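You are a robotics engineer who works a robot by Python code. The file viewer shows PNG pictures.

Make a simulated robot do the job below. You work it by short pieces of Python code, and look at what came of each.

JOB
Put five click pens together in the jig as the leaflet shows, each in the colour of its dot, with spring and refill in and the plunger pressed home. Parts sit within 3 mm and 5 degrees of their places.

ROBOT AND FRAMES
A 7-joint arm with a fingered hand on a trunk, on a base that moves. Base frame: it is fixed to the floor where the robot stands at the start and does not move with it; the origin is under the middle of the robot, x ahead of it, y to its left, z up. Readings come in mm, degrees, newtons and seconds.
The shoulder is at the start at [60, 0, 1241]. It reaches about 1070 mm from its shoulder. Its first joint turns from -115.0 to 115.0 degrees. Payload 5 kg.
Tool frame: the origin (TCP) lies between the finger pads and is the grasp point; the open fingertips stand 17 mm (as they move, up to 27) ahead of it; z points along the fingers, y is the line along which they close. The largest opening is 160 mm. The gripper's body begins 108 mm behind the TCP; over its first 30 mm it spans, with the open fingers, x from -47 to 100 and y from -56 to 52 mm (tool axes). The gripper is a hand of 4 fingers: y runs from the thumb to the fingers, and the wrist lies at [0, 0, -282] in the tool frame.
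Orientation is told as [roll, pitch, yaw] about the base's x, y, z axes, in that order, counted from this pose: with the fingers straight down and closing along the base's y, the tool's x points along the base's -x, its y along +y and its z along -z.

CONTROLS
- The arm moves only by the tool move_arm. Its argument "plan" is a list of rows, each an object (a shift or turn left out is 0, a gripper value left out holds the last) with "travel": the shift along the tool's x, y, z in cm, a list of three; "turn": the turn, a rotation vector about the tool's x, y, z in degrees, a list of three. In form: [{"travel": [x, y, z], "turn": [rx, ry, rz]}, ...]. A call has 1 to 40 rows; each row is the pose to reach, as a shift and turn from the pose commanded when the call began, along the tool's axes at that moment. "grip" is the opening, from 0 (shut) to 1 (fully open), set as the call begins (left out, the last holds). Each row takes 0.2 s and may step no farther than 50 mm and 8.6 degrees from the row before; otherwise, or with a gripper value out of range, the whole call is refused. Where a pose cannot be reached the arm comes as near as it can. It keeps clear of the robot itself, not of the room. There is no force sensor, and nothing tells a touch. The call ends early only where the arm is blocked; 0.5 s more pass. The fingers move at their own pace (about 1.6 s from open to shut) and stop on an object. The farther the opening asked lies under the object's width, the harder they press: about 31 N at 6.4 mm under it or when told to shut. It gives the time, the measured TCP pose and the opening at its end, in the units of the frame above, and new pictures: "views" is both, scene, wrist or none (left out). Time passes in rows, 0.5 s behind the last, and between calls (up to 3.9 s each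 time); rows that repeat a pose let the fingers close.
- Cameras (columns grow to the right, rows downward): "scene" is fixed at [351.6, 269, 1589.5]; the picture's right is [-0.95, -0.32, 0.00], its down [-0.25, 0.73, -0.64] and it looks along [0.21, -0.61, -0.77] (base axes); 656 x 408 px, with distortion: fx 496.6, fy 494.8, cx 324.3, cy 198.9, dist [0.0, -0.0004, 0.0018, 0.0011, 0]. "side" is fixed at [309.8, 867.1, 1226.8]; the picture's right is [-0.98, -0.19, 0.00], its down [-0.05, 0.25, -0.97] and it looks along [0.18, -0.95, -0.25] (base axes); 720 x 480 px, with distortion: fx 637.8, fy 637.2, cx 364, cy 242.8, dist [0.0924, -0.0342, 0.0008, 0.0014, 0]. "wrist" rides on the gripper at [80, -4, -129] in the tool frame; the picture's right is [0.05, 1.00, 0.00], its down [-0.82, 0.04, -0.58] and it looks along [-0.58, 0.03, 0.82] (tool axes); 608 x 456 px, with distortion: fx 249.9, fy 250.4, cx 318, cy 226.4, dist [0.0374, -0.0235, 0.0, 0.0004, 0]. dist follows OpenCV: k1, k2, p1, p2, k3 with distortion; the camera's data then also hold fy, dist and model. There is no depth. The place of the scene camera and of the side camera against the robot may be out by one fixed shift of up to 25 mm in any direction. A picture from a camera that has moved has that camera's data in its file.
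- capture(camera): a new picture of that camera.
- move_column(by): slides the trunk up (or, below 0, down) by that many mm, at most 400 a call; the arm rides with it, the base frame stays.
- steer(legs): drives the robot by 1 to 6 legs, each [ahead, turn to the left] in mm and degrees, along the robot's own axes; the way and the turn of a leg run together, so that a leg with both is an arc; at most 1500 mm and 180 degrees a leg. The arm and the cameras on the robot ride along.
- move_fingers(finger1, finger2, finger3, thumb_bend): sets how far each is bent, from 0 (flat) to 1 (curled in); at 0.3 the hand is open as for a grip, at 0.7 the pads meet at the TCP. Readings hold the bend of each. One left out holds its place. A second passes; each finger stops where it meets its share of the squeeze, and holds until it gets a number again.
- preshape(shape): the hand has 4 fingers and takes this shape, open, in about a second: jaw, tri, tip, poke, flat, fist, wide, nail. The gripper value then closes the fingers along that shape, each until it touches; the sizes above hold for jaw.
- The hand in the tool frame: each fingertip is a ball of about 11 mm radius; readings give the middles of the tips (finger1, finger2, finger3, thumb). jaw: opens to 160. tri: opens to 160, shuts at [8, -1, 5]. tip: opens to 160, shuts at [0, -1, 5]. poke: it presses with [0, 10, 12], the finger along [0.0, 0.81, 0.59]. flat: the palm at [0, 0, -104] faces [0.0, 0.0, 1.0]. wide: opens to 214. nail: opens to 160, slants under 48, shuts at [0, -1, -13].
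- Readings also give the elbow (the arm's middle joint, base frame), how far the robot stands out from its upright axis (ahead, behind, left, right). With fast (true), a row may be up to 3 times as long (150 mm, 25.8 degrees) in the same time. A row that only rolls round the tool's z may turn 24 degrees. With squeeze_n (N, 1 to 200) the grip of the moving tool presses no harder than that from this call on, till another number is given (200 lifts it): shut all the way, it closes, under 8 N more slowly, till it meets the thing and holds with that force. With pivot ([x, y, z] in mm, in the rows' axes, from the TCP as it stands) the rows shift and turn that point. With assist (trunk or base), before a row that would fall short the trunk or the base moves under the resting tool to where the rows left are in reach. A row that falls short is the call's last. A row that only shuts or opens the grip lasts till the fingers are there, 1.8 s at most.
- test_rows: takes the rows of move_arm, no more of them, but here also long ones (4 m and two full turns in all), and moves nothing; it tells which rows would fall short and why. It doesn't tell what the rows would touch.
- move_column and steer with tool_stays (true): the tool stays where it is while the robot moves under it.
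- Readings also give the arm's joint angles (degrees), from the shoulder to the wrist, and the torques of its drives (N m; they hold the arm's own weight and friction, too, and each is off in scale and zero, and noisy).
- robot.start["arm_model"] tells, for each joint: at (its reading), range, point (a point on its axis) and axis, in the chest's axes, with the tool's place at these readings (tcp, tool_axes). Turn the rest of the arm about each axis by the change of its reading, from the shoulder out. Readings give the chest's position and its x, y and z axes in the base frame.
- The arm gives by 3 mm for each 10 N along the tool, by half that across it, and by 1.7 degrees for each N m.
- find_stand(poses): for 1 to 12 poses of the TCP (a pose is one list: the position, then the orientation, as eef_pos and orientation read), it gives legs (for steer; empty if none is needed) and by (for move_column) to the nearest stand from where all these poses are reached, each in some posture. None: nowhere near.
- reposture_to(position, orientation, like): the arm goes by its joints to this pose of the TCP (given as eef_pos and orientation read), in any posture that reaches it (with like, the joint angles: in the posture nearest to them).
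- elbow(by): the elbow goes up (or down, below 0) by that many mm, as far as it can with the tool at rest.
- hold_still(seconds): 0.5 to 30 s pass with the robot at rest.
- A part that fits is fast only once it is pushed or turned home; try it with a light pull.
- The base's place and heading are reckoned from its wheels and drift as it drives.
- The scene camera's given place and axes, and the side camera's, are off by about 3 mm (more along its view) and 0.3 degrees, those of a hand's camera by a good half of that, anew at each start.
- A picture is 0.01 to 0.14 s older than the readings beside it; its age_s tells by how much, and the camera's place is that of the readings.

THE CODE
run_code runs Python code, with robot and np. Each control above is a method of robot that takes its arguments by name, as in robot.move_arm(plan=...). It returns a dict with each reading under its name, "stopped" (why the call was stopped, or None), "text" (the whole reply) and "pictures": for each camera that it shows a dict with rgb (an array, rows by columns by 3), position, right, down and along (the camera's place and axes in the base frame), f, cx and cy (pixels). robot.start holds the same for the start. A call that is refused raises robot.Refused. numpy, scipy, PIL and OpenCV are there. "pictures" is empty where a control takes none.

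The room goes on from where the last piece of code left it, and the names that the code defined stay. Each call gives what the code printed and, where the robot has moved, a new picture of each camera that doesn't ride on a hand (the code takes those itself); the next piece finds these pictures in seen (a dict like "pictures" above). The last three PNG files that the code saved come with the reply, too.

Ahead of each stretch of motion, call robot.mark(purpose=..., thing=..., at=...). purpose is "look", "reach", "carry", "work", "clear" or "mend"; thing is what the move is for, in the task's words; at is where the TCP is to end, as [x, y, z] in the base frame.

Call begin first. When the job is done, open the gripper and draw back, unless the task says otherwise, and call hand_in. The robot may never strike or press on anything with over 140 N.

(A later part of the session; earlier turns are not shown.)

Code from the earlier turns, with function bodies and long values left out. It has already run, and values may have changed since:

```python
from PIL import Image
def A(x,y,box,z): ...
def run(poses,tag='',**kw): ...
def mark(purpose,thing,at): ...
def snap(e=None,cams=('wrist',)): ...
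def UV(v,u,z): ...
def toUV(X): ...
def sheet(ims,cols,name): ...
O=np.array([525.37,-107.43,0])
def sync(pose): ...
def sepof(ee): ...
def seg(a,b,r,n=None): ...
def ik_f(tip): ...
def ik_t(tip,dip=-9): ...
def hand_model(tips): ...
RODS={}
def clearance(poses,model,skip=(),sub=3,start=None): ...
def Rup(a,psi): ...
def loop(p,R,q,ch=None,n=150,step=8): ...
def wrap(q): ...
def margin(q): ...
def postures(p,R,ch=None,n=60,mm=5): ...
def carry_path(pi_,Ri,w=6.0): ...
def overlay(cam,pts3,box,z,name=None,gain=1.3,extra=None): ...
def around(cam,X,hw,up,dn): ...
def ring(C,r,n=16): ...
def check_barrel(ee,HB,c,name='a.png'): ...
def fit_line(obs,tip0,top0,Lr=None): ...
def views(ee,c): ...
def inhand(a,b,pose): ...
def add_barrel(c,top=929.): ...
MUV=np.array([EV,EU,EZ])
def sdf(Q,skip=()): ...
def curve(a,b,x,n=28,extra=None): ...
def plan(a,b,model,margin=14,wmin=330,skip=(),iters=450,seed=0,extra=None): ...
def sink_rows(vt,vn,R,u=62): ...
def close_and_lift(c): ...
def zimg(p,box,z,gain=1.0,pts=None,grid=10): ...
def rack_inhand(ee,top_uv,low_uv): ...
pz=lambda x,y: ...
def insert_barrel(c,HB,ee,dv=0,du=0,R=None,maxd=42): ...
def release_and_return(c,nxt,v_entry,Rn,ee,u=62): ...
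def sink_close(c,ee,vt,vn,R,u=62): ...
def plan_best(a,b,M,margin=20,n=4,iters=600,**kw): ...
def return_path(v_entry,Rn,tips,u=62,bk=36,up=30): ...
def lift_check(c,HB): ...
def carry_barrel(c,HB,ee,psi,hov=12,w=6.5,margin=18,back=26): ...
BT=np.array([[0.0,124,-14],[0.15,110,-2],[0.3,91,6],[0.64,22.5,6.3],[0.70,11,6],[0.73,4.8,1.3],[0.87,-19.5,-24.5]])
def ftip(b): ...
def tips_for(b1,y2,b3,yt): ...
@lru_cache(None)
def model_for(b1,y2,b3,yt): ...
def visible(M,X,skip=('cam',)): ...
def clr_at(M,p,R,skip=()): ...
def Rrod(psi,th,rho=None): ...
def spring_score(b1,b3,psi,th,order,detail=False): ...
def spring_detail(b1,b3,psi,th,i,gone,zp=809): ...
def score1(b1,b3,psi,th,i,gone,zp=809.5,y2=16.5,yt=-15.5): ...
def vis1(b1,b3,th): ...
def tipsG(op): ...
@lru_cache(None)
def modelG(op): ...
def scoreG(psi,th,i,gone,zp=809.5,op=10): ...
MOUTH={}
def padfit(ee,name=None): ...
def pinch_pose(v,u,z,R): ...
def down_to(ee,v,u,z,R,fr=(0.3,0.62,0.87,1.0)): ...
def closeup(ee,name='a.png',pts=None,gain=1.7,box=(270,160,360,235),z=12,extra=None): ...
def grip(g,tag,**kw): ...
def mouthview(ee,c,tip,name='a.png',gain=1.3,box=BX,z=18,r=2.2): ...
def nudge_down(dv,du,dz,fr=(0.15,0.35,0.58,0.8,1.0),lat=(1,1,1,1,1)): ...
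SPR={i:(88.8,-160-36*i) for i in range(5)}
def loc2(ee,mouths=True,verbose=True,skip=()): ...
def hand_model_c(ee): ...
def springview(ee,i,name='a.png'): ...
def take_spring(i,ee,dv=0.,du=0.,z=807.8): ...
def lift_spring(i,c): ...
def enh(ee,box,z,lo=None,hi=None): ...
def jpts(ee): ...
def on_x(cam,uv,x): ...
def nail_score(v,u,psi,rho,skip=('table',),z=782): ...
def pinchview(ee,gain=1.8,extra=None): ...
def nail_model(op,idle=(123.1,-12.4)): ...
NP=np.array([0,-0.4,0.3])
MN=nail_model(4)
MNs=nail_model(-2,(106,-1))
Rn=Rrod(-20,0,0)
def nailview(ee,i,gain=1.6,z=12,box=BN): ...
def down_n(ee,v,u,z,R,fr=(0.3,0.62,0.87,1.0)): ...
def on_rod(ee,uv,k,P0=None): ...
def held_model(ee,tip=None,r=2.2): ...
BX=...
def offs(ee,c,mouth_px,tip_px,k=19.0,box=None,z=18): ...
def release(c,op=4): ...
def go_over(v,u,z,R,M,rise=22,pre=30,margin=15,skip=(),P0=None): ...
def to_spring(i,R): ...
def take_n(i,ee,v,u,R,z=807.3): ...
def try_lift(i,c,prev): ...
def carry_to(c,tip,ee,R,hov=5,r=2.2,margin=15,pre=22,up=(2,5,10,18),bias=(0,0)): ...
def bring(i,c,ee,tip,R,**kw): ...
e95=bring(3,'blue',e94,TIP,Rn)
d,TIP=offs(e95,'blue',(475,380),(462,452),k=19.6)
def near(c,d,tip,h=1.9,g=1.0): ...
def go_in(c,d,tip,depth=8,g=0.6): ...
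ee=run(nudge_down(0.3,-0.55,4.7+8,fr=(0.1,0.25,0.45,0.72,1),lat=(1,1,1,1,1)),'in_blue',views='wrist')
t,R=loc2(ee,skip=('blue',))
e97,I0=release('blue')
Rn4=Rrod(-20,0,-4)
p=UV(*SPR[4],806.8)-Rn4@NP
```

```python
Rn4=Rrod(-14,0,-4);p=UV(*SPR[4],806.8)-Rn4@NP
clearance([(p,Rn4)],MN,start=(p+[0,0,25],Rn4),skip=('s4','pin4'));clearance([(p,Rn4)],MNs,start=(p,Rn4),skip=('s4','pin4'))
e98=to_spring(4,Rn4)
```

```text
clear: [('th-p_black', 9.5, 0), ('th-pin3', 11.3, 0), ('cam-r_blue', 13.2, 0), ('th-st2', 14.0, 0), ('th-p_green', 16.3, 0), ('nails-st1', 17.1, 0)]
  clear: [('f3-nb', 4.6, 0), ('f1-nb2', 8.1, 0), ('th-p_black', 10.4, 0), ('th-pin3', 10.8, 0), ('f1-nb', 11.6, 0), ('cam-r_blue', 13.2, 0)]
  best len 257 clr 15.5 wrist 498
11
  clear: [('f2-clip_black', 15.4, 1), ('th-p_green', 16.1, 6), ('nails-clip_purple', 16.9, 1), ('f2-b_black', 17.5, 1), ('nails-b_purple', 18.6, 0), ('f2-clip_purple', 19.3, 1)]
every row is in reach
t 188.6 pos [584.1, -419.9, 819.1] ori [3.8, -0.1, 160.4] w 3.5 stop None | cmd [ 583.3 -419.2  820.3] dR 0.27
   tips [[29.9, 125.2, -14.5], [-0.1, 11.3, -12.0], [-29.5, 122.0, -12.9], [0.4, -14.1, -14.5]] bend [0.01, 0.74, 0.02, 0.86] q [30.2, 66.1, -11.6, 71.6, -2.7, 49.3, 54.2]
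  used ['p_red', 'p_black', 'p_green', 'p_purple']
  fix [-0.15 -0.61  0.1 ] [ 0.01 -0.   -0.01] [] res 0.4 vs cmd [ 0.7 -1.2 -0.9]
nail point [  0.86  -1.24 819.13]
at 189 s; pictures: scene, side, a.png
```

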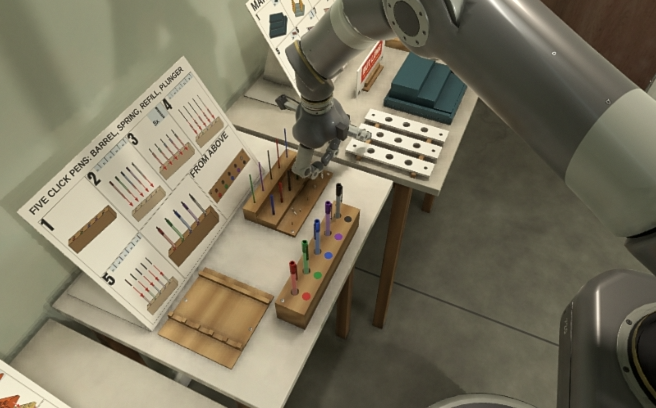

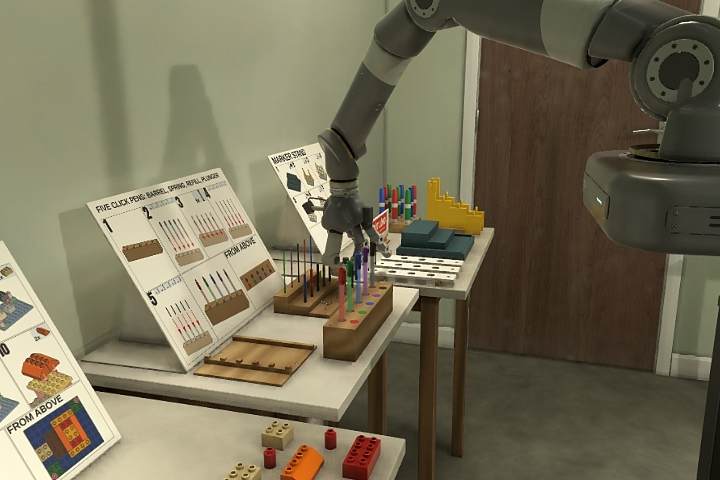

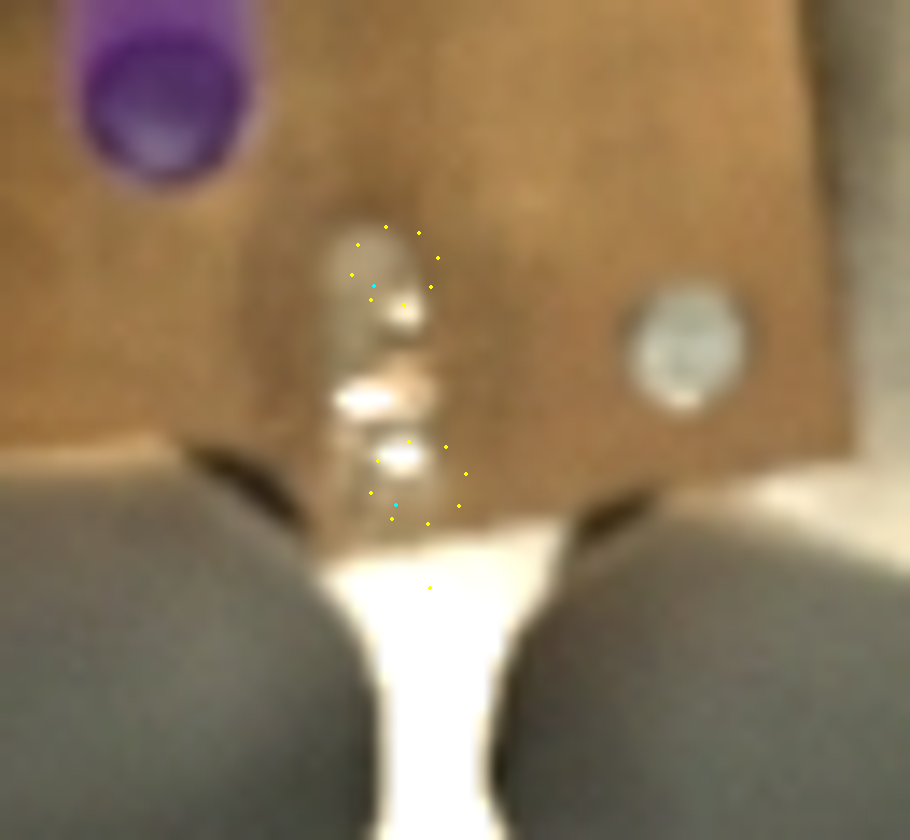

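```python
def take_n(i,ee,v,u,R,z=807.0,lead=(0,0)):
    a=run(down_n(ee,v+lead[0],u+lead[1],z,R),'down_s%d'%i,views='wrist');t,R_=loc2(a);off=R_.T@(t+R_@NP-UV(v,u,807));print('off (tool)',np.round(off,2))
    bb=(296,184,336,226)
    if abs(off[0])>2 or abs(off[1])>2 or not -1.6<off[2]<1.3:
        enh(a,bb,16,15,170).save('a.png');print('not closing');return a,a
    b_=grip(0,'close_s%d'%i,squeeze_n=4,views='wrist');loc2(b_,verbose=False);print('sep',sepof(b_))
    sheet([enh(e,bb,16,15,170) for e in(a,b_)],2,'a.png');return a,b_
e99,e100=take_n(4,e98,89.3,-303.9,Rn4,lead=(0.3,-0.8))
```

```text
t 189.7 pos [583.0, -418.0, 807.2] ori [4.2, 0.2, 160.4] w 3.5 stop None | cmd [ 583.9 -419.9  807.3] dR 0.32
   tips [[29.9, 125.2, -14.5], [-0.1, 11.3, -12.0], [-29.5, 122.0, -12.9], [0.4, -14.1, -14.5]] bend [0.01, 0.74, 0.02, 0.86] q [30.0, 67.1, -11.7, 71.6, -2.1, 47.5, 55.0]
  used ['p_black', 'p_green', 'p_purple']
  fix [ 0.67 -1.31  0.08] [ 0.02  0.01 -0.02] [] res 0.6 vs cmd [-0.2  0.6 -0.2]
off (tool) [0.11 0.16 0.23]
t 190.4 pos [583.0, -418.0, 807.4] ori [4.2, 0.3, 160.4] w 0.1 stop None | cmd [ 583.9 -419.9  807.3] dR 0.39
   tips [[29.9, 123.6, -12.7], [0.1, 9.3, -10.9], [-29.9, 120.8, -11.5], [0.1, -11.6, -13.7]] bend [0.03, 0.75, 0.04, 0.85] q [30.0, 67.1, -11.7, 71.7, -2.1, 47.4, 55.0]
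sep 21.086725682286474
at 190 s; pictures: scene, side, a.png
```

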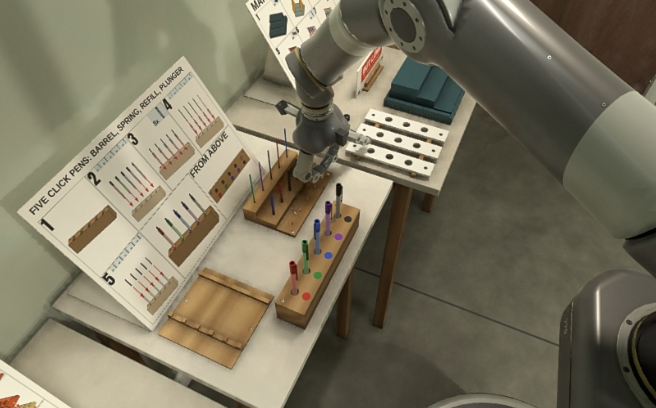

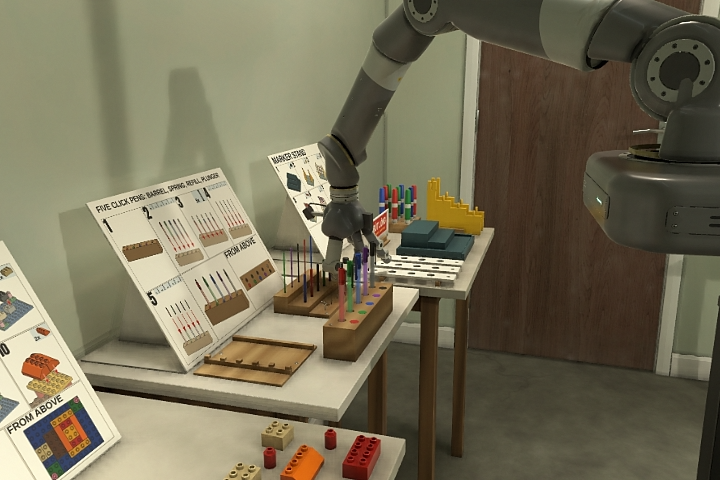

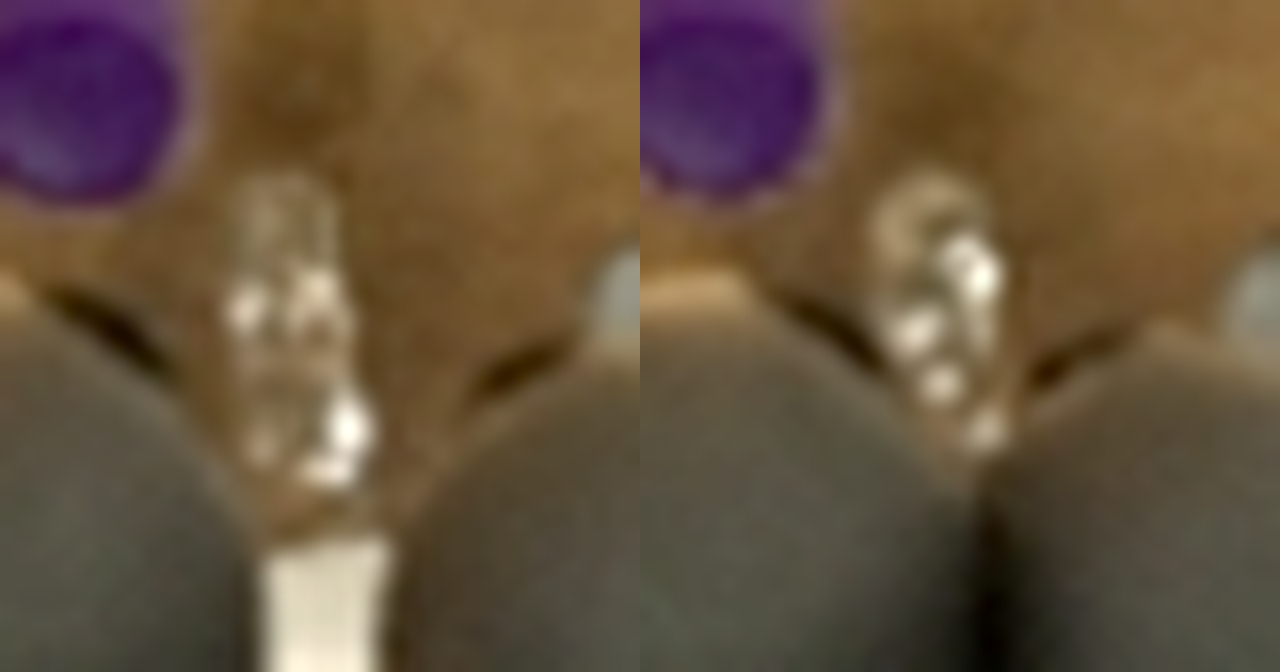

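```python
TIP=on_rod(e100,A(300,222,(296,184,336,226),16),18.3);print(TIP)
mark('carry','spring',MOUTH['purple']+[0,0,10]);sync(e100['pose'])
e101=bring(4,'purple',e100,TIP,Rn,up=(0.7,2,4.5,8,13,20))
```

```text
[-0.42323604 -1.17608355 18.57863686]
  best len 227 clr 15.0 wrist 514
16
  clear: [('part-clip_black', 15.2, 4), ('part-b_black', 18.0, 4), ('part-clip_purple', 18.0, 6), ('nails-clip_black', 18.1, 4), ('part-b_purple', 18.1, 6), ('f2-clip_black', 19.1, 4)]
every row is in reach
t 194.0 pos [509.1, -243.8, 952.6] ori [0.1, 0.0, 154.2] w 0.1 stop None | cmd [ 511.3 -244.9  952.6] dR 0.11
   tips [[29.7, 105.3, -0.5], [0.1, 9.3, -10.9], [-29.7, 105.1, -1.1], [0.1, -11.6, -13.7]] bend [0.19, 0.75, 0.18, 0.85] q [18.3, 35.5, -12.4, 109.9, 1.6, 41.6, 66.4]
  used ['m_green']
  fix [ 0.2  -1.92 -0.73] [-0.02  0.   -0.  ] [] res 0.4 vs cmd [-0.6 -1.  -0. ]
tip [-0.62 -1.    4.97] 21.086725682286474
at 194 s; pictures: scene, side, a.png
```

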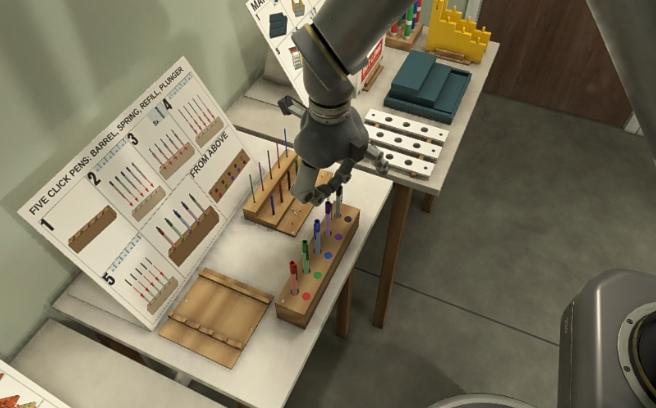

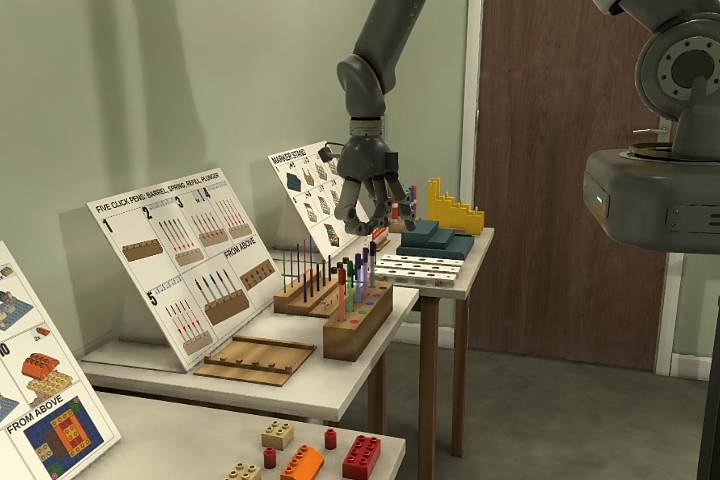

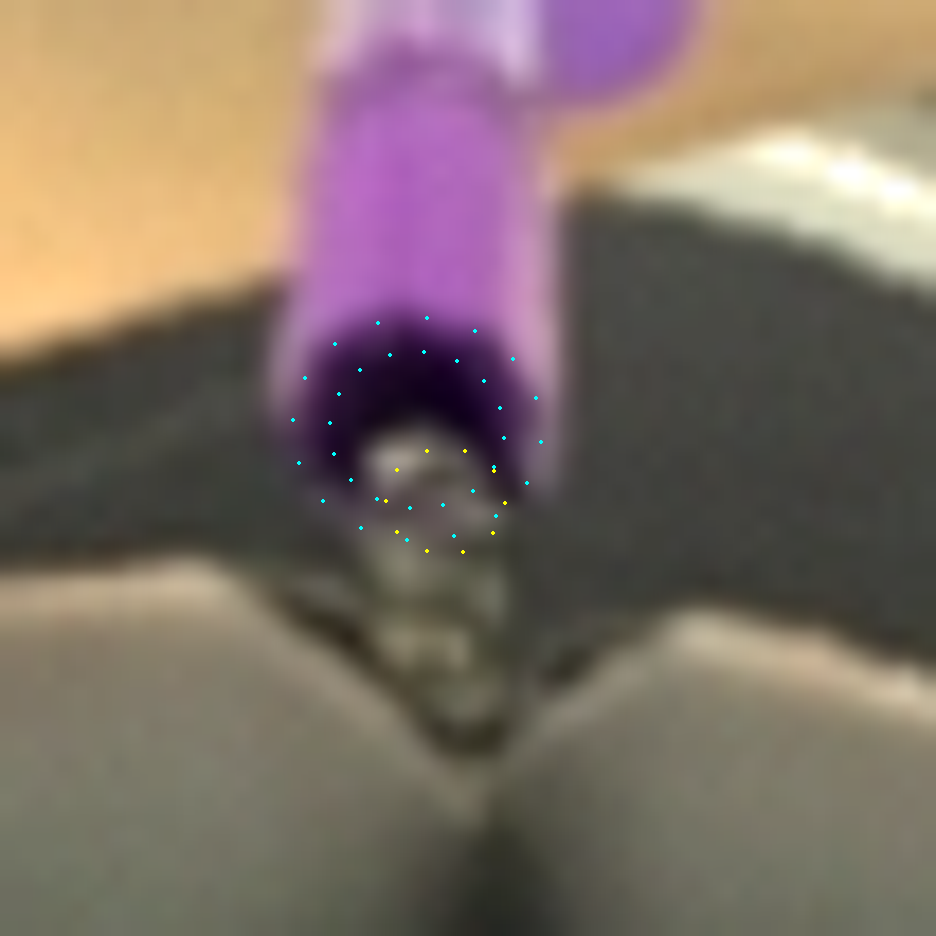

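```python
d,TIP=offs(e101,'purple',(416,424),(424,482),k=18.3)
if np.hypot(*d[:2])<0.85:
    e102=run(nudge_down(-d[0]*0.7,-d[1]*0.7,d[2]+8,fr=(0.1,0.25,0.45,0.72,1)),'in_purple',views='wrist');t,R=loc2(e102,skip=('purple',));print('tip',np.round(toUV(t+R@TIP)-toUV(MOUTH['purple']),2),sepof(e102));mouthview(e102,'purple',TIP,gain=1.9,box=BX)
else:e102=near('purple',d,TIP)
```

```text
tip-mouth [ 0.13 -0.44  5.02] mouth shift [ 0.29 -0.06  0.  ]
t 195.5 pos [510.2, -244.4, 939.9] ori [0.1, 0.0, 154.2] w 0.1 stop None | cmd [ 511.2 -244.6  939.5] dR 0.11
   tips [[29.7, 105.3, -0.5], [0.1, 9.3, -10.9], [-29.7, 105.1, -1.1], [0.1, -11.6, -13.7]] bend [0.19, 0.75, 0.18, 0.85] q [18.5, 36.8, -12.1, 109.9, 2.5, 40.1, 66.5]
  used []
  fix [0. 0. 0.] [0. 0. 0.] [] res 0 vs cmd [-0.9 -0.2  0.9]
tip [ 0.05  0.55 -7.1 ] 21.086725682286474
at 195 s; pictures: scene, side, a.png
```

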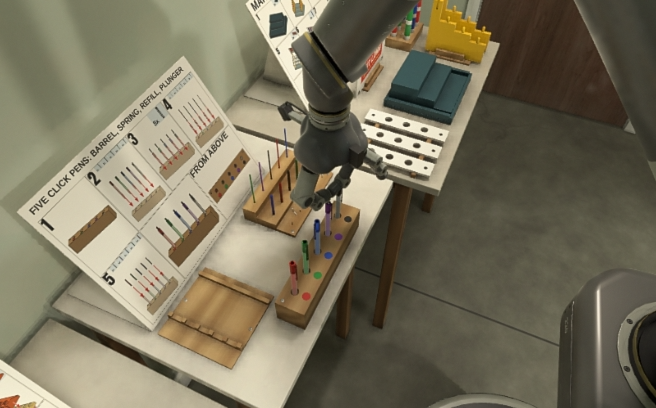

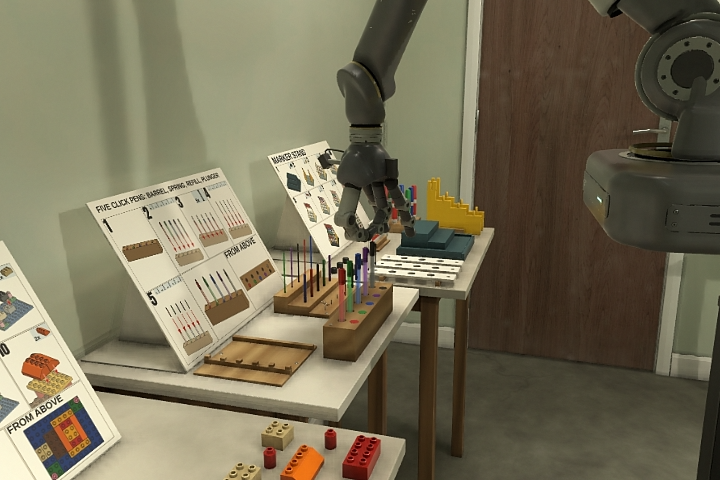

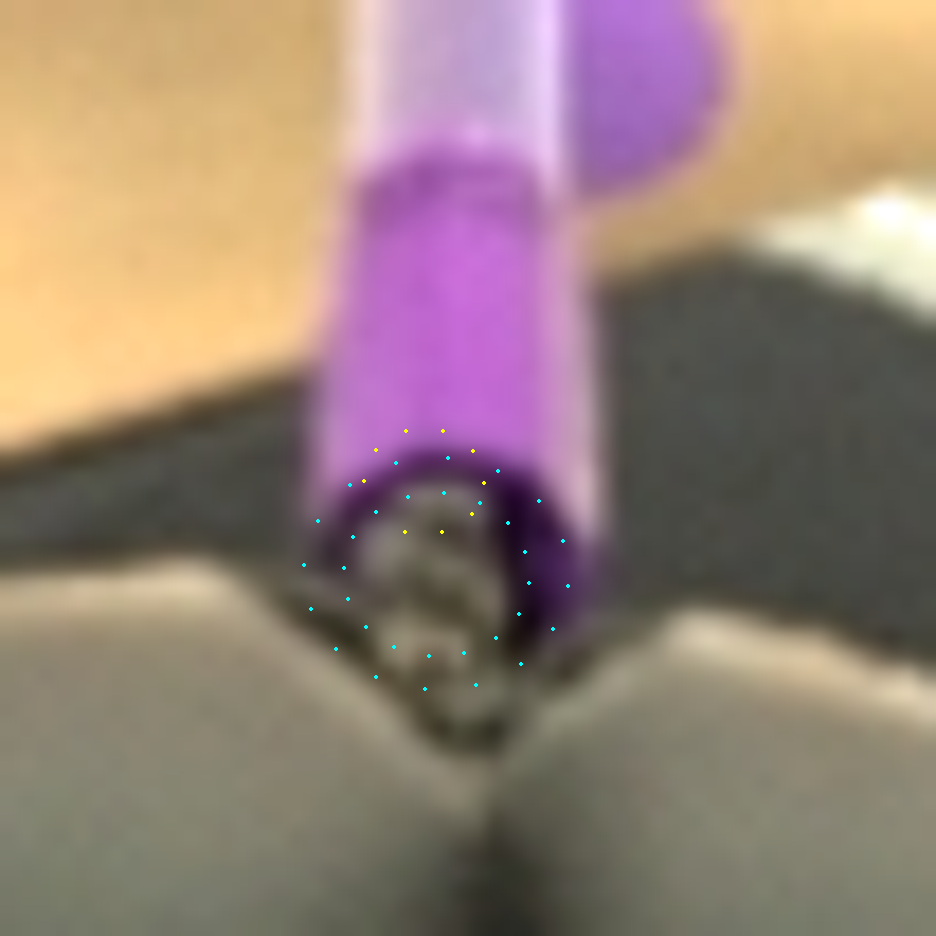

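```python
e103,I0=release('purple');I0.save('b.png')
RODS.pop('lying',None)
def push_model(b2,yt=-12.6):
    M=hand_model([[30,124,-14],[0]+ftip(b2),[-30,124,-14],[0,yt,4.0]]);M['th']=M['th'][:-1];M['th'][:,3]=np.where(M['th'][:,2]>-17,12.4,M['th'][:,3]);return M
K,a_=ik_t(np.array([-12.6,4.0]));n_=a_-np.radians(53);TN=np.r_[0,K[3]+18*np.array([np.sin(n_),np.cos(n_)])];print('thumb nail',TN,np.degrees(a_))
for b2 in(0.68,0.05):
    M=push_model(b2);S=np.concatenate(list(M.values()));out=[]
    for psi in(-30,-25,-20,-15,-10,-5,0):
        for th in(-10,-5,0):
            for rho in(-12,-6,0):
                for v in(101,102,103,104):
                    R_=Rrod(psi,th,rho);Q=np.concatenate([((S[:,:3]@R_.T+UV(v,u,789.7)-R_@TN)-O)@MUV.T for u in np.arange(-206,-118,6.)])
                    out.append((round(float((sdf(Q,('st1','table'))-np.tile(S[:,3],len(Q)//len(S))).min()),1),psi,th,rho,v))
    out.sort(reverse=True);print(b2,out[:10]);print([o for o in out if o[1]==-20][:4]);print([o for o in out if o[1]==-15][:4])
```

```text
t 196.5 pos [510.1, -244.3, 939.9] ori [0.1, 0.0, 154.2] w 3.5 stop None | cmd [ 511.2 -244.6  939.5] dR 0.11
   tips [[30.1, 124.3, -14.3], [0.0, 12.3, -10.9], [-30.1, 124.1, -14.5], [-0.4, -14.1, -14.0]] bend [0.02, 0.73, 0.03, 0.85] q [18.5, 36.8, -12.1, 109.9, 2.5, 40.1, 66.5]
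thumb nail [  0.         -19.33104058  20.69410353] 31.04077263492009
0.68 [(1.4, -10, 0, -12, 102), (1.3, -10, 0, -12, 103), (0.6, -10, 0, -12, 101), (0.5, -10, 0, -6, 104), (0.5, -10, 0, -12, 104), (0.3, -15, 0, -12, 101), (-0.1, -10, 0, -6, 103), (-0.4, -15, 0, -12, 102), (-0.6, -10, -5, -6, 101), (-0.8, -10, 0, -6, 102)]
[(-2.9, -20, 0, -6, 103), (-3.1, -20, 0, -6, 102), (-3.1, -20, 0, -12, 101), (-3.2, -20, 0, -6, 101)]
[(0.3, -15, 0, -12, 101), (-0.4, -15, 0, -12, 102), (-1.3, -15, 0, -6, 104), (-1.4, -15, 0, -12, 103)]
0.05 [(1.4, -10, 0, -6, 103), (1.4, -10, 0, -12, 102), (1.3, -10, 0, 0, 103), (1.3, -10, 0, -12, 103), (1.2, -10, 0, -6, 102), (1.1, -15, 0, 0, 104), (0.8, -15, 0, 0, 103), (0.8, -15, 0, -6, 102), (0.6, -10, 0, -12, 101), (0.5, -10, 0, 0, 104)]
[(-0.4, -20, 0, 0, 103), (-0.5, -20, 0, 0, 102), (-0.8, -20, 0, -6, 101), (-1.4, -20, 0, 0, 104)]
[(1.1, -15, 0, 0, 104), (0.8, -15, 0, 0, 103), (0.8, -15, 0, -6, 102), (0.4, -15, 0, -12, 101)]
at 197 s; pictures: scene, side, b.png
```

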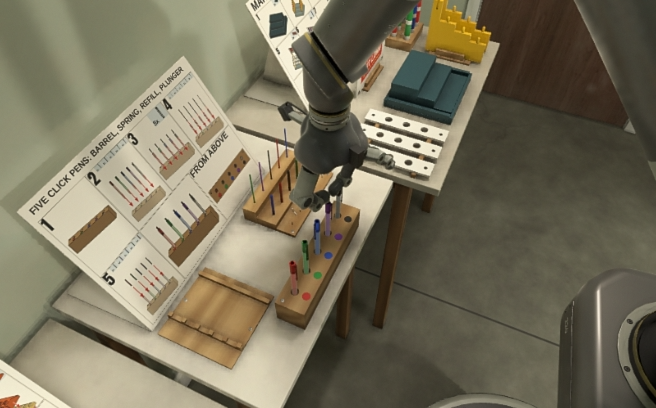

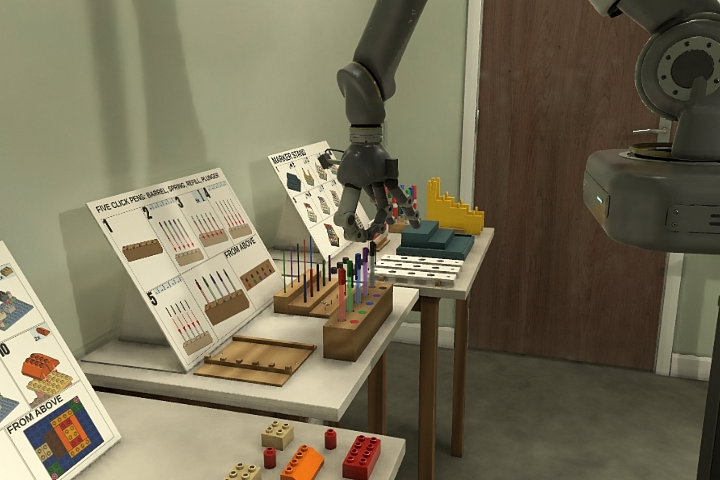

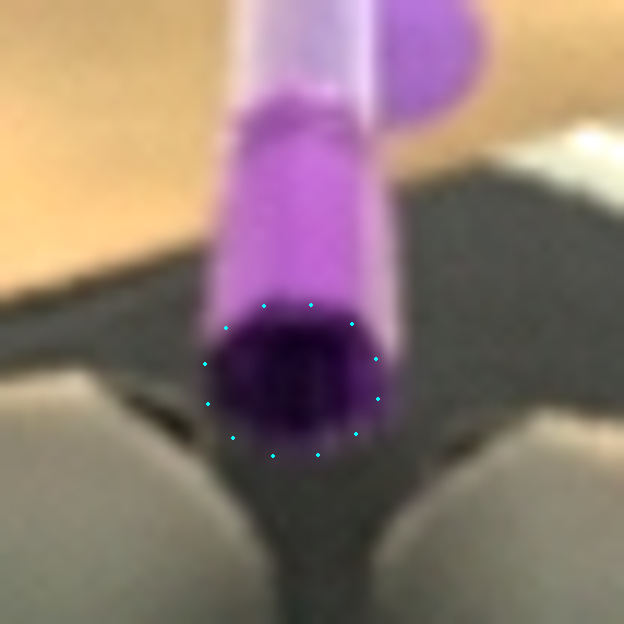

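```python
for i in range(5):RODS['pin%d'%i]=(88.8,-160-36*i,788,799.5,1.0)
def push_clear(M,R_,T,v,us=np.arange(-206,-118,6.)):
    pp=[(UV(v,u,789.7)-R_@T,R_) for u in us];clearance(pp[1:],M,start=pp[0],skip=('st1','table'))
for b2,psi,th,rho,v in((0.68,-10,0,-12,102.5),(0.05,-10,0,-6,103),(0.05,-15,0,0,104),(0.05,-12,0,-3,103)):push_clear(push_model(b2),Rrod(psi,th,rho),TN,v)
# straight / half-bent middle finger as the pusher, the rest curled
def probe_model(tip2):
    M=hand_model([[30,-19.5,-24.5],[0,*tip2],[-30,-19.5,-24.5],[0,-13,4]]);J,a=ik_f(np.array(tip2));M['f2']=np.array(seg([0,*J[0]],[0,*J[1]],12.5)+seg([0,*J[1]],[0,*J[2]],11.5)+seg([0,*J[2]],[0,*J[3]],10.3))
    n=a-np.radians(53);return M,np.r_[0,J[3]+14.5*np.array([-np.sin(n),np.cos(n)])],np.degrees(a)
for tip2 in((124,-14),(91,6),(60,6)):
    M,FN,a=probe_model(tip2);S=np.concatenate(list(M.values()));out=[]
    for psi in list(range(-30,31,10))+list(range(150,211,10)):
        for th in(-15,-8,0,8,15):
            for sl in(20,30,40):
                R_=Rrod(psi,th,sl-a)
                for v in(100,102,104):
                    Q=np.concatenate([((S[:,:3]@R_.T+UV(v,u,789.7)-R_@FN)-O)@MUV.T for u in np.arange(-206,-118,12.)])
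                    out.append((round(float((sdf(Q,('st1','table'))-np.tile(S[:,3],len(Q)//len(S))).min()),1),psi,th,sl,v))
    out.sort(reverse=True);print(tip2,round(a),out[:8])
```

```text
clear: [('th-st2', 1.8, 12), ('th-pin0', 2.1, 8), ('th-pin1', 2.1, 2), ('f2-pin0', 2.8, 12), ('f2-pin1', 2.8, 6), ('f2-pin2', 2.8, 0)]
  clear: [('th-st2', 1.4, 0), ('th-pin0', 2.1, 8), ('th-pin1', 2.1, 2), ('th-p_blue', 3.6, 0), ('f1-p_green', 4.2, 8), ('f1-p_purple', 4.2, 2)]
  clear: [('th-st2', 1.1, 13), ('th-p_blue', 1.1, 2), ('th-pin0', 1.8, 8), ('th-pin1', 1.8, 2), ('th-p_red', 8.0, 0), ('f1-p_black', 11.3, 12)]
  clear: [('th-st2', 1.6, 0), ('th-pin0', 1.6, 8), ('th-pin1', 1.6, 2), ('th-p_blue', 3.0, 1), ('f1-p_black', 7.6, 13), ('f1-p_green', 7.6, 7)]
(124, -14) -43 [(3.0, 10, 8, 40, 104), (2.8, 190, 0, 20, 100), (2.8, -20, 0, 40, 100), (2.6, 180, 8, 40, 100), (2.6, 180, 8, 30, 100), (2.6, 180, 8, 20, 100), (2.6, 0, 8, 40, 104), (2.6, 0, 0, 40, 102)]
(91, 6) -18 [(3.1, 10, 0, 40, 102), (3.0, 10, 8, 40, 104), (2.8, -20, 0, 40, 100), (2.6, 0, 8, 40, 104), (2.6, 0, 0, 40, 102), (2.5, 200, 0, 30, 100), (2.5, 180, 0, 30, 102), (2.5, 160, 0, 20, 104)]
(60, 6) 24 [(0.2, 30, 8, 40, 102), (-0.4, 20, 8, 40, 102), (-0.8, 30, 8, 40, 104), (-1.0, 20, 8, 40, 100), (-1.3, -10, -15, 40, 100), (-1.5, 30, 8, 40, 100), (-1.5, -10, -15, 40, 102), (-1.9, 20, 8, 40, 104)]
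at 197 s; pictures: none, as the robot has not moved
```

```python
def scoop_model(tip2,thumb):
    M=hand_model([[30,124,-14],[0,*tip2],[-30,124,-14],[0,*thumb]]);J,a=ik_f(np.array(tip2));M['f2']=np.array(seg([0,*J[0]],[0,*J[1]],12.5)+seg([0,*J[1]],[0,*J[2]],11.5)+seg([0,*J[2]],[0,*J[3]],10.3))
    n=a-np.radians(53);return M,np.r_[0,J[3]+14.8*np.array([-np.sin(n),np.cos(n)])],np.degrees(a)
def sweep(M,T,R_,v,step=12.):
    S=np.concatenate(list(M.values()));Q=np.concatenate([((S[:,:3]@R_.T+UV(v,u,789.7)-R_@T)-O)@MUV.T for u in np.r_[np.arange(-208,-118,step)]])
    return round(float((sdf(Q,('st1',))-np.tile(S[:,3],len(Q)//len(S))).min()),1)
for thumb in((-125,-14),(-93,4),(-60,4)):
    M,FN,a=scoop_model((15,6),thumb);out=[]
    for psi in(-20,-15,-10,-5,0):
        for th in(0,5,10,15):
            for rho in(-3,3,8):
                for v in(100,101,102,103,104,105):out.append((sweep(M,FN,Rrod(psi,th,rho),v),psi,th,rho,v))
    out.sort(reverse=True);print('scoop',thumb,round(a),np.round(FN,1),out[:8])
for b2 in(0.68,0.05):
    M=push_model(b2);out=[]
    for psi in(-25,-20,-15,-10,-5):
        for th in(0,5,10,15):
            for rho in(-6,0,4):
                for v in(102,103,104,105,106,107):out.append((sweep(M,TN,Rrod(psi,th,rho),v),psi,th,rho,v))
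    out.sort(reverse=True);print('thumb',b2,out[:8])
```

```text
scoop (-125, -14) 48 [ 0.  16.4 20.7] [(2.8, -10, 10, -3, 104), (2.8, -15, 5, 3, 103), (2.7, -10, 5, 3, 103), (2.7, -15, 15, -3, 105), (2.7, -15, 0, 8, 102), (2.7, -20, 0, -3, 101), (2.6, -10, 5, -3, 103), (2.6, -15, 10, 3, 104)]
scoop (-93, 4) 48 [ 0.  16.4 20.7] [(2.8, -10, 10, -3, 104), (2.8, -15, 5, 3, 103), (2.7, -10, 5, 3, 103), (2.7, -15, 15, -3, 105), (2.7, -15, 0, 8, 102), (2.7, -20, 0, -3, 101), (2.6, -10, 5, -3, 103), (2.6, -15, 10, 3, 104)]
scoop (-60, 4) 48 [ 0.  16.4 20.7] [(2.7, -15, 0, 8, 102), (2.5, -15, 5, 8, 103), (2.4, -10, 10, 8, 105), (2.4, -15, 10, 8, 105), (2.4, -20, 10, 8, 105), (2.4, -20, 5, 8, 103), (2.2, -10, 10, 8, 104), (2.2, -15, 10, 8, 104)]
thumb 0.68 [(1.8, -5, 10, -6, 105), (1.1, -5, 10, -6, 104), (0.9, -5, 10, -6, 106), (0.9, -5, 5, -6, 102), (0.9, -10, 5, -6, 105), (0.8, -10, 10, -6, 106), (0.8, -10, 0, -6, 103), (0.7, -5, 10, 0, 106)]
thumb 0.05 [(2.0, -10, 0, -6, 102), (2.0, -15, 0, 0, 103), (1.9, -15, 5, -6, 104), (1.9, -20, 5, 0, 105), (1.8, -5, 10, -6, 105), (1.8, -10, 10, 0, 105), (1.8, -10, 5, 0, 104), (1.8, -10, 5, -6, 104)]
at 197 s; pictures: none, as the robot has not moved
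```

```python
import inspect
e=snap(e103,('scene','side','wrist'))
Image.fromarray(e['pictures']['scene']['rgb']).resize((1312,816),Image.LANCZOS).save('a.png')
Image.fromarray(e['pictures']['side']['rgb']).resize((1440,960),Image.LANCZOS).save('b.png')
Image.fromarray(e['pictures']['wrist']['rgb']).resize((1216,912),Image.LANCZOS).save('c.png')
print(RODS)
```

```text
{'p_blue': (131.5, -160, 801, 860, 3), 'r_green': (175, -159.6, 816, 901, 1.6), 'p_red': (131.5, -196, 801, 860, 3), 'r_purple': (175, -195.6, 816, 901, 1.6), 'p_black': (131.5, -232, 801, 860, 3), 'r_black': (175, -231.6, 816, 901, 1.6), 'p_green': (131.5, -268, 801, 860, 3), 'r_red': (175, -267.6, 816, 901, 1.6), 'p_purple': (131.5, -304, 801, 860, 3), 'r_blue': (175, -303.6, 816, 901, 1.6), 'b_blue': (0, -92.0, 837.9, 929.0, 4.8), 'clip_blue': (0, -92.0, 881.0, 929.0, 7.6), 'b_black': (0, -184.0, 837.9, 929.0, 4.8), 'clip_black': (0, -184.0, 881.0, 929.0, 7.6), 'b_red': (0, -0.0, 837.9, 929.0, 4.8), 'clip_red': (0, -0.0, 881.0, 929.0, 7.6), 'b_purple': (0, -138.0, 837.9, 929.0, 4.8), 'clip_purple': (0, -138.0, 881.0, 929.0, 7.6), 'b_green': (0, -46.0, 837.9, 929.0, 4.8), 'clip_green': (0, -46.0, 881.0, 929.0, 7.6), 'pin0': (88.8, -160, 788, 799.5, 1.0), 'pin1': (88.8, -196, 788, 799.5, 1.0), 'pin2': (88.8, -232, 788, 799.5, 1.0), 'pin3': (88.8, -268, 788, 799.5, 1.0), 'pin4': (88.8, -304, 788, 799.5, 1.0)}
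at 197 s; pictures: a.png, b.png, c.png
```

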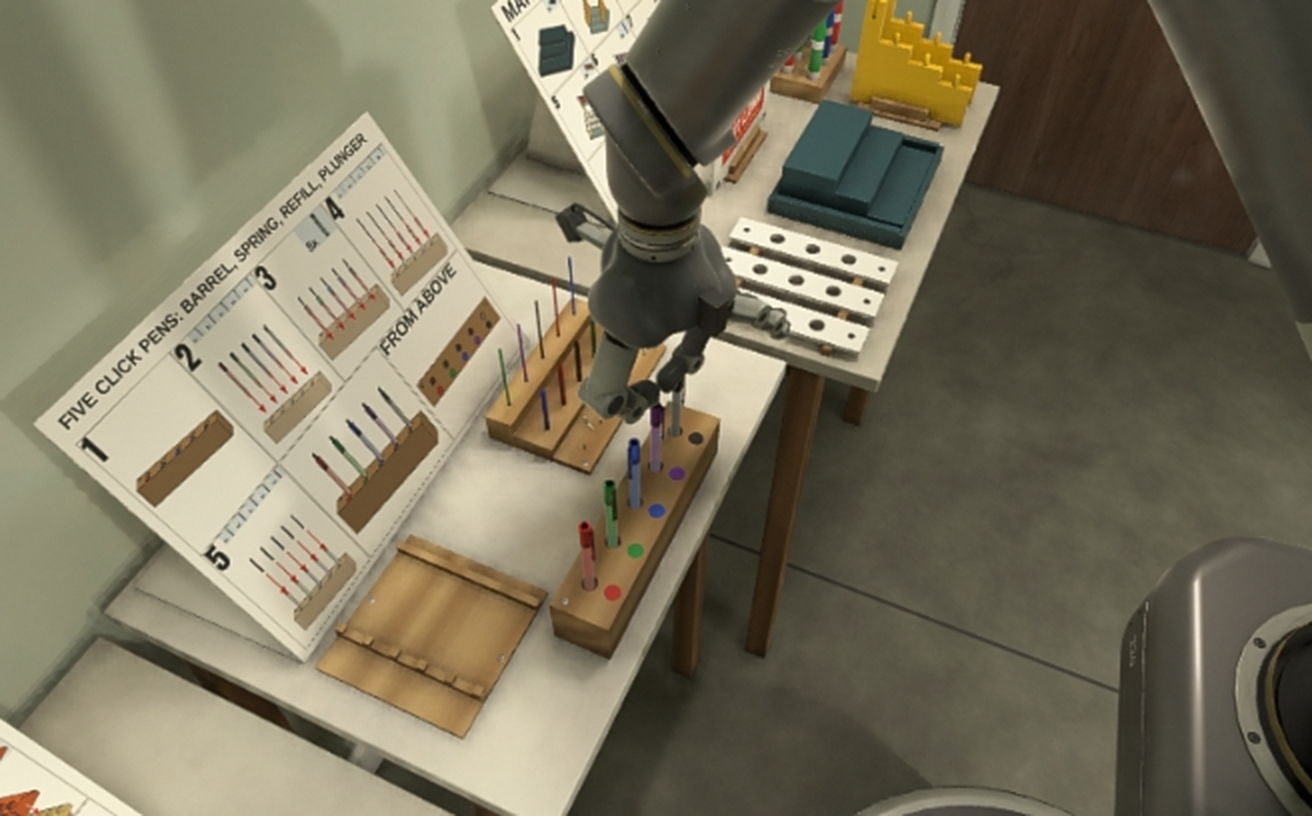

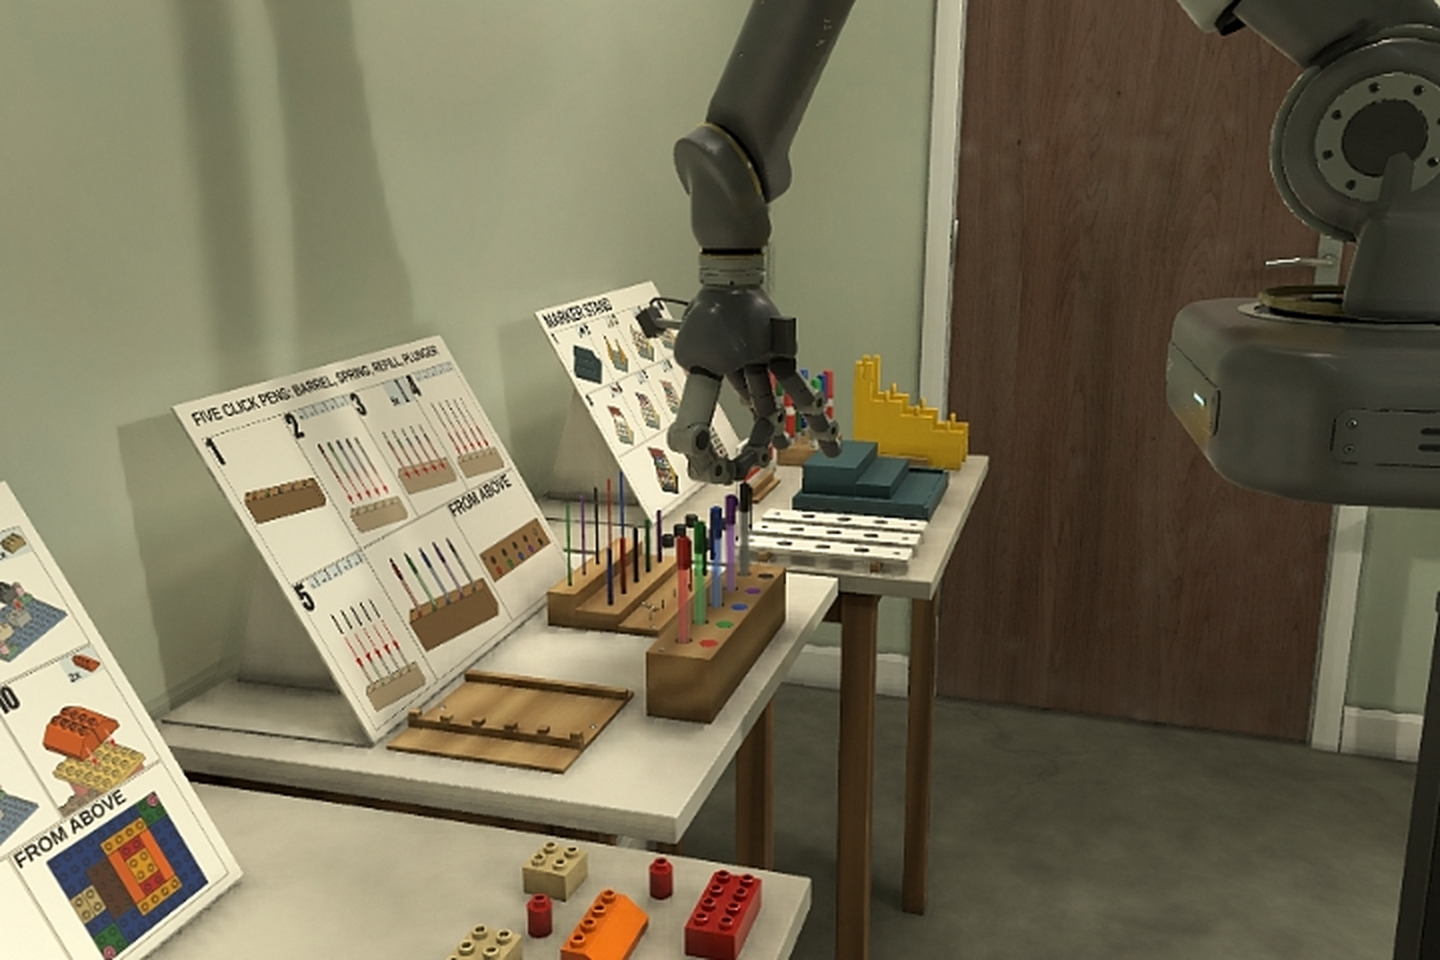

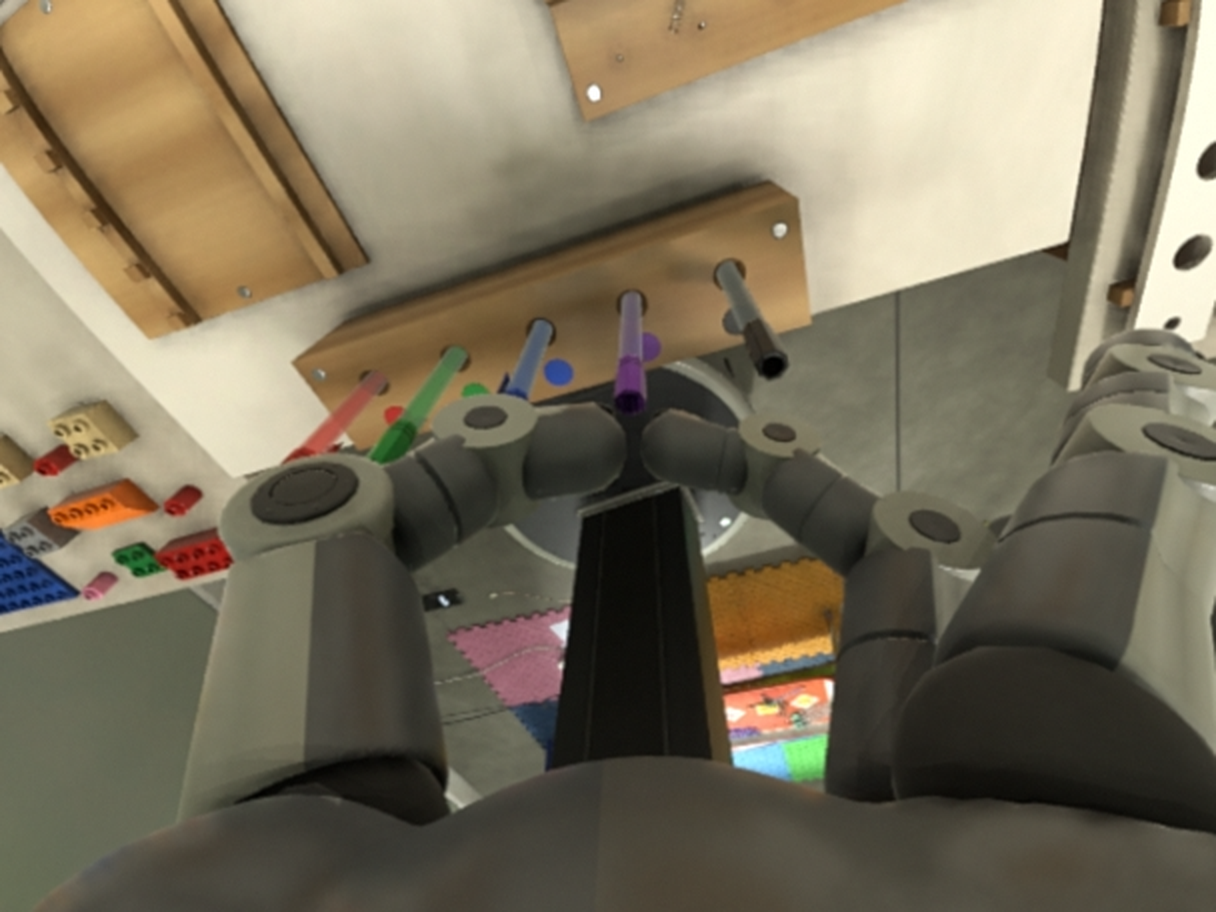

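```python
from scipy.optimize import differential_evolution
print(BT);print({k:len(v) for k,v in MN.items()});print(MN['f2'][-3:],MN['th'][-3:],MN['nails'])
SA,SB=np.array([91.4,-184.2]),np.array([110,-196.7])
def pinch_pose(x,psi):
    s,th,rho,lat=x;c=SA+(SB-SA)*s;R=Rrod(psi,th,rho);p=UV(c[0],c[1],788.5+0.6)+R[:,1]*lat-R@NP
    return p,R
def mk(op):
    M=nail_model(op);M=dict(M);M.pop('nails')
    for k,r in(('f2',10.3),('th',12.3)):
        S=M[k].copy();S[-6:,3]=r;M[k]=S
    return M
Mo=mk(6);So=np.concatenate(list(Mo.values()))
def sc(x,psi):
    p,R=pinch_pose(x,psi);return -(sdf(((So[:,:3]@R.T+p)-O)@MUV.T)-So[:,3]).min()
for psi in (-50,-40,-34,-25,-15,-8,0,8,130,146,160,170,180,190):
    r_=differential_evolution(sc,[(0.15,0.85),(-25,25),(-8,8),(-1,1)],args=(psi,),seed=0,maxiter=25,popsize=10,polish=False)
    p,R=pinch_pose(r_.x,psi);print(psi,np.round(r_.x,2),round(-r_.fun,1),end=' ');clearance([(p,R)],Mo,start=(p,R),sub=1)
```

```text
[[  0.   124.   -14.  ]
 [  0.15 110.    -2.  ]
 [  0.3   91.     6.  ]
 [  0.64  22.5    6.3 ]
 [  0.7   11.     6.  ]
 [  0.73   4.8    1.3 ]
 [  0.87 -19.5  -24.5 ]]
{'f1': 32, 'f2': 28, 'f3': 32, 'th': 27, 'palm': 47, 'cam': 20, 'nails': 12}
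[[  0.    22.04 -15.16  10.5 ]
 [  0.    16.82 -13.88  10.5 ]
 [  0.    11.6  -12.6   10.5 ]] [[  0.    -27.05  -16.6    12.5  ]
 [  0.    -20.925 -15.4    12.5  ]
 [  0.    -14.8   -14.2    12.5  ]] [[ -3.5   7.1  -0.5   1. ]
 [ -3.5  11.6  -0.5   1. ]
 [ -3.5  -8.3  -0.5   1. ]
 [ -3.5 -14.8  -0.5   1. ]
 [  0.    7.1  -0.5   1. ]
 [  0.   11.6  -0.5   1. ]
 [  0.   -8.3  -0.5   1. ]
 [  0.  -14.8  -0.5   1. ]
 [  3.5   7.1  -0.5   1. ]
 [  3.5  11.6  -0.5   1. ]
 [  3.5  -8.3  -0.5   1. ]
 [  3.5 -14.8  -0.5   1. ]]
-50 [ 0.79 -0.69  7.95 -0.97] -7.6   clear: [('th-st2', -7.6, 0), ('f1-table', -6.8, 0), ('th-p_blue', -6.3, 0), ('f3-table', -6.1, 0), ('f3-jig', -3.5, 0), ('f2-pin1', -1.5, 0)]
-40 [ 0.15 10.81  1.39  1.  ] -5.3   clear: [('f2-pin1', -5.3, 0), ('f3-jig', -5.1, 0), ('th-st2', -5.1, 0), ('palm-clip_black', -2.2, 0), ('th-p_blue', 0.2, 0), ('palm-b_black', 0.6, 0)]
-34 [0.48 4.95 5.6  0.95] -4.7   clear: [('f2-pin1', -4.7, 0), ('th-st2', -4.7, 0), ('th-p_blue', -4.6, 0), ('f3-table', -4.2, 0), ('f1-table', 1.0, 0), ('f2-st1', 1.7, 0)]
-25 [0.47 6.54 4.65 0.97] -3.2   clear: [('th-st2', -3.2, 0), ('f2-pin1', -3.1, 0), ('f3-table', -3.0, 0), ('f1-st1', -2.7, 0), ('f2-pin2', -1.4, 0), ('f2-st1', 1.9, 0)]
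-15 [ 0.5  12.53 -0.32  1.  ] -1.9   clear: [('f2-pin2', -1.9, 0), ('th-st2', -1.9, 0), ('f2-pin1', -1.8, 0), ('th-st1', 2.4, 0), ('f2-st1', 3.0, 0), ('th-pin0', 3.7, 0)]
-8 [ 0.52 10.95 -3.28  0.98] -0.0   clear: [('f2-pin1', -0.0, 0), ('f2-pin2', -0.0, 0), ('th-st2', -0.0, 0), ('th-pin0', 1.1, 0), ('th-st1', 1.7, 0), ('f2-st1', 3.7, 0)]
0 [ 0.63 19.75 -4.85  0.96] -3.0   clear: [('f1-p_purple', -3.0, 0), ('th-pin0', -3.0, 0), ('palm-clip_black', -2.8, 0), ('palm-clip_purple', -2.7, 0), ('palm-b_black', 0.0, 0), ('palm-b_purple', 0.1, 0)]
8 [ 0.73  1.46 -8.   -0.35] -2.1   clear: [('f1-st3', -2.1, 0), ('f1-p_green', -2.1, 0), ('cam-r_green', -2.1, 0), ('th-pin0', -1.8, 0), ('f2-st2', -1.4, 0), ('th-st2', 0.1, 0)]
130 [ 0.54  6.53 -7.97 -0.36] -5.7   clear: [('f2-st2', -5.7, 0), ('f2-p_blue', -5.7, 0), ('th-pin1', -5.7, 0), ('f3-r_purple', -2.8, 0), ('th-st1', 0.4, 0), ('f3-r_green', 1.0, 0)]
146 [ 0.47 -1.56 -7.61 -0.99] -4.2   clear: [('f2-p_blue', -4.2, 0), ('th-pin1', -4.2, 0), ('cam-clip_purple', -3.9, 0), ('f2-st2', -2.9, 0), ('cam-clip_black', -2.8, 0), ('cam-b_purple', -1.1, 0)]
160 [ 0.4   3.72 -1.37  0.52] -2.9   clear: [('f2-st2', -2.9, 0), ('th-pin1', -2.9, 0), ('th-pin2', -2.9, 0), ('cam-clip_black', -2.7, 0), ('cam-b_black', 0.1, 0), ('th-st1', 2.4, 0)]
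170 [ 0.34  5.97  1.8  -0.85] -1.1   clear: [('f2-st2', -1.1, 0), ('th-pin2', -1.1, 0), ('cam-clip_black', -1.1, 0), ('th-pin1', -1.0, 0), ('cam-b_black', 1.7, 0), ('f2-st1', 2.7, 0)]
180 [ 0.38  7.54  0.48 -0.98] 2.1   clear: [('th-st2', 2.1, 0), ('th-pin1', 2.1, 0), ('f2-pin0', 2.2, 0), ('th-pin2', 2.5, 0), ('th-st1', 2.8, 0), ('f2-st1', 3.0, 0)]
190 [  0.31 -10.45  -7.99  -0.98] -0.0   clear: [('f2-pin0', -0.0, 0), ('th-st2', 0.0, 0), ('th-st1', 0.2, 0), ('th-pin2', 0.6, 0), ('th-pin1', 0.9, 0), ('f2-st1', 4.5, 0)]
at 197 s; pictures: none, as the robot has not moved
```

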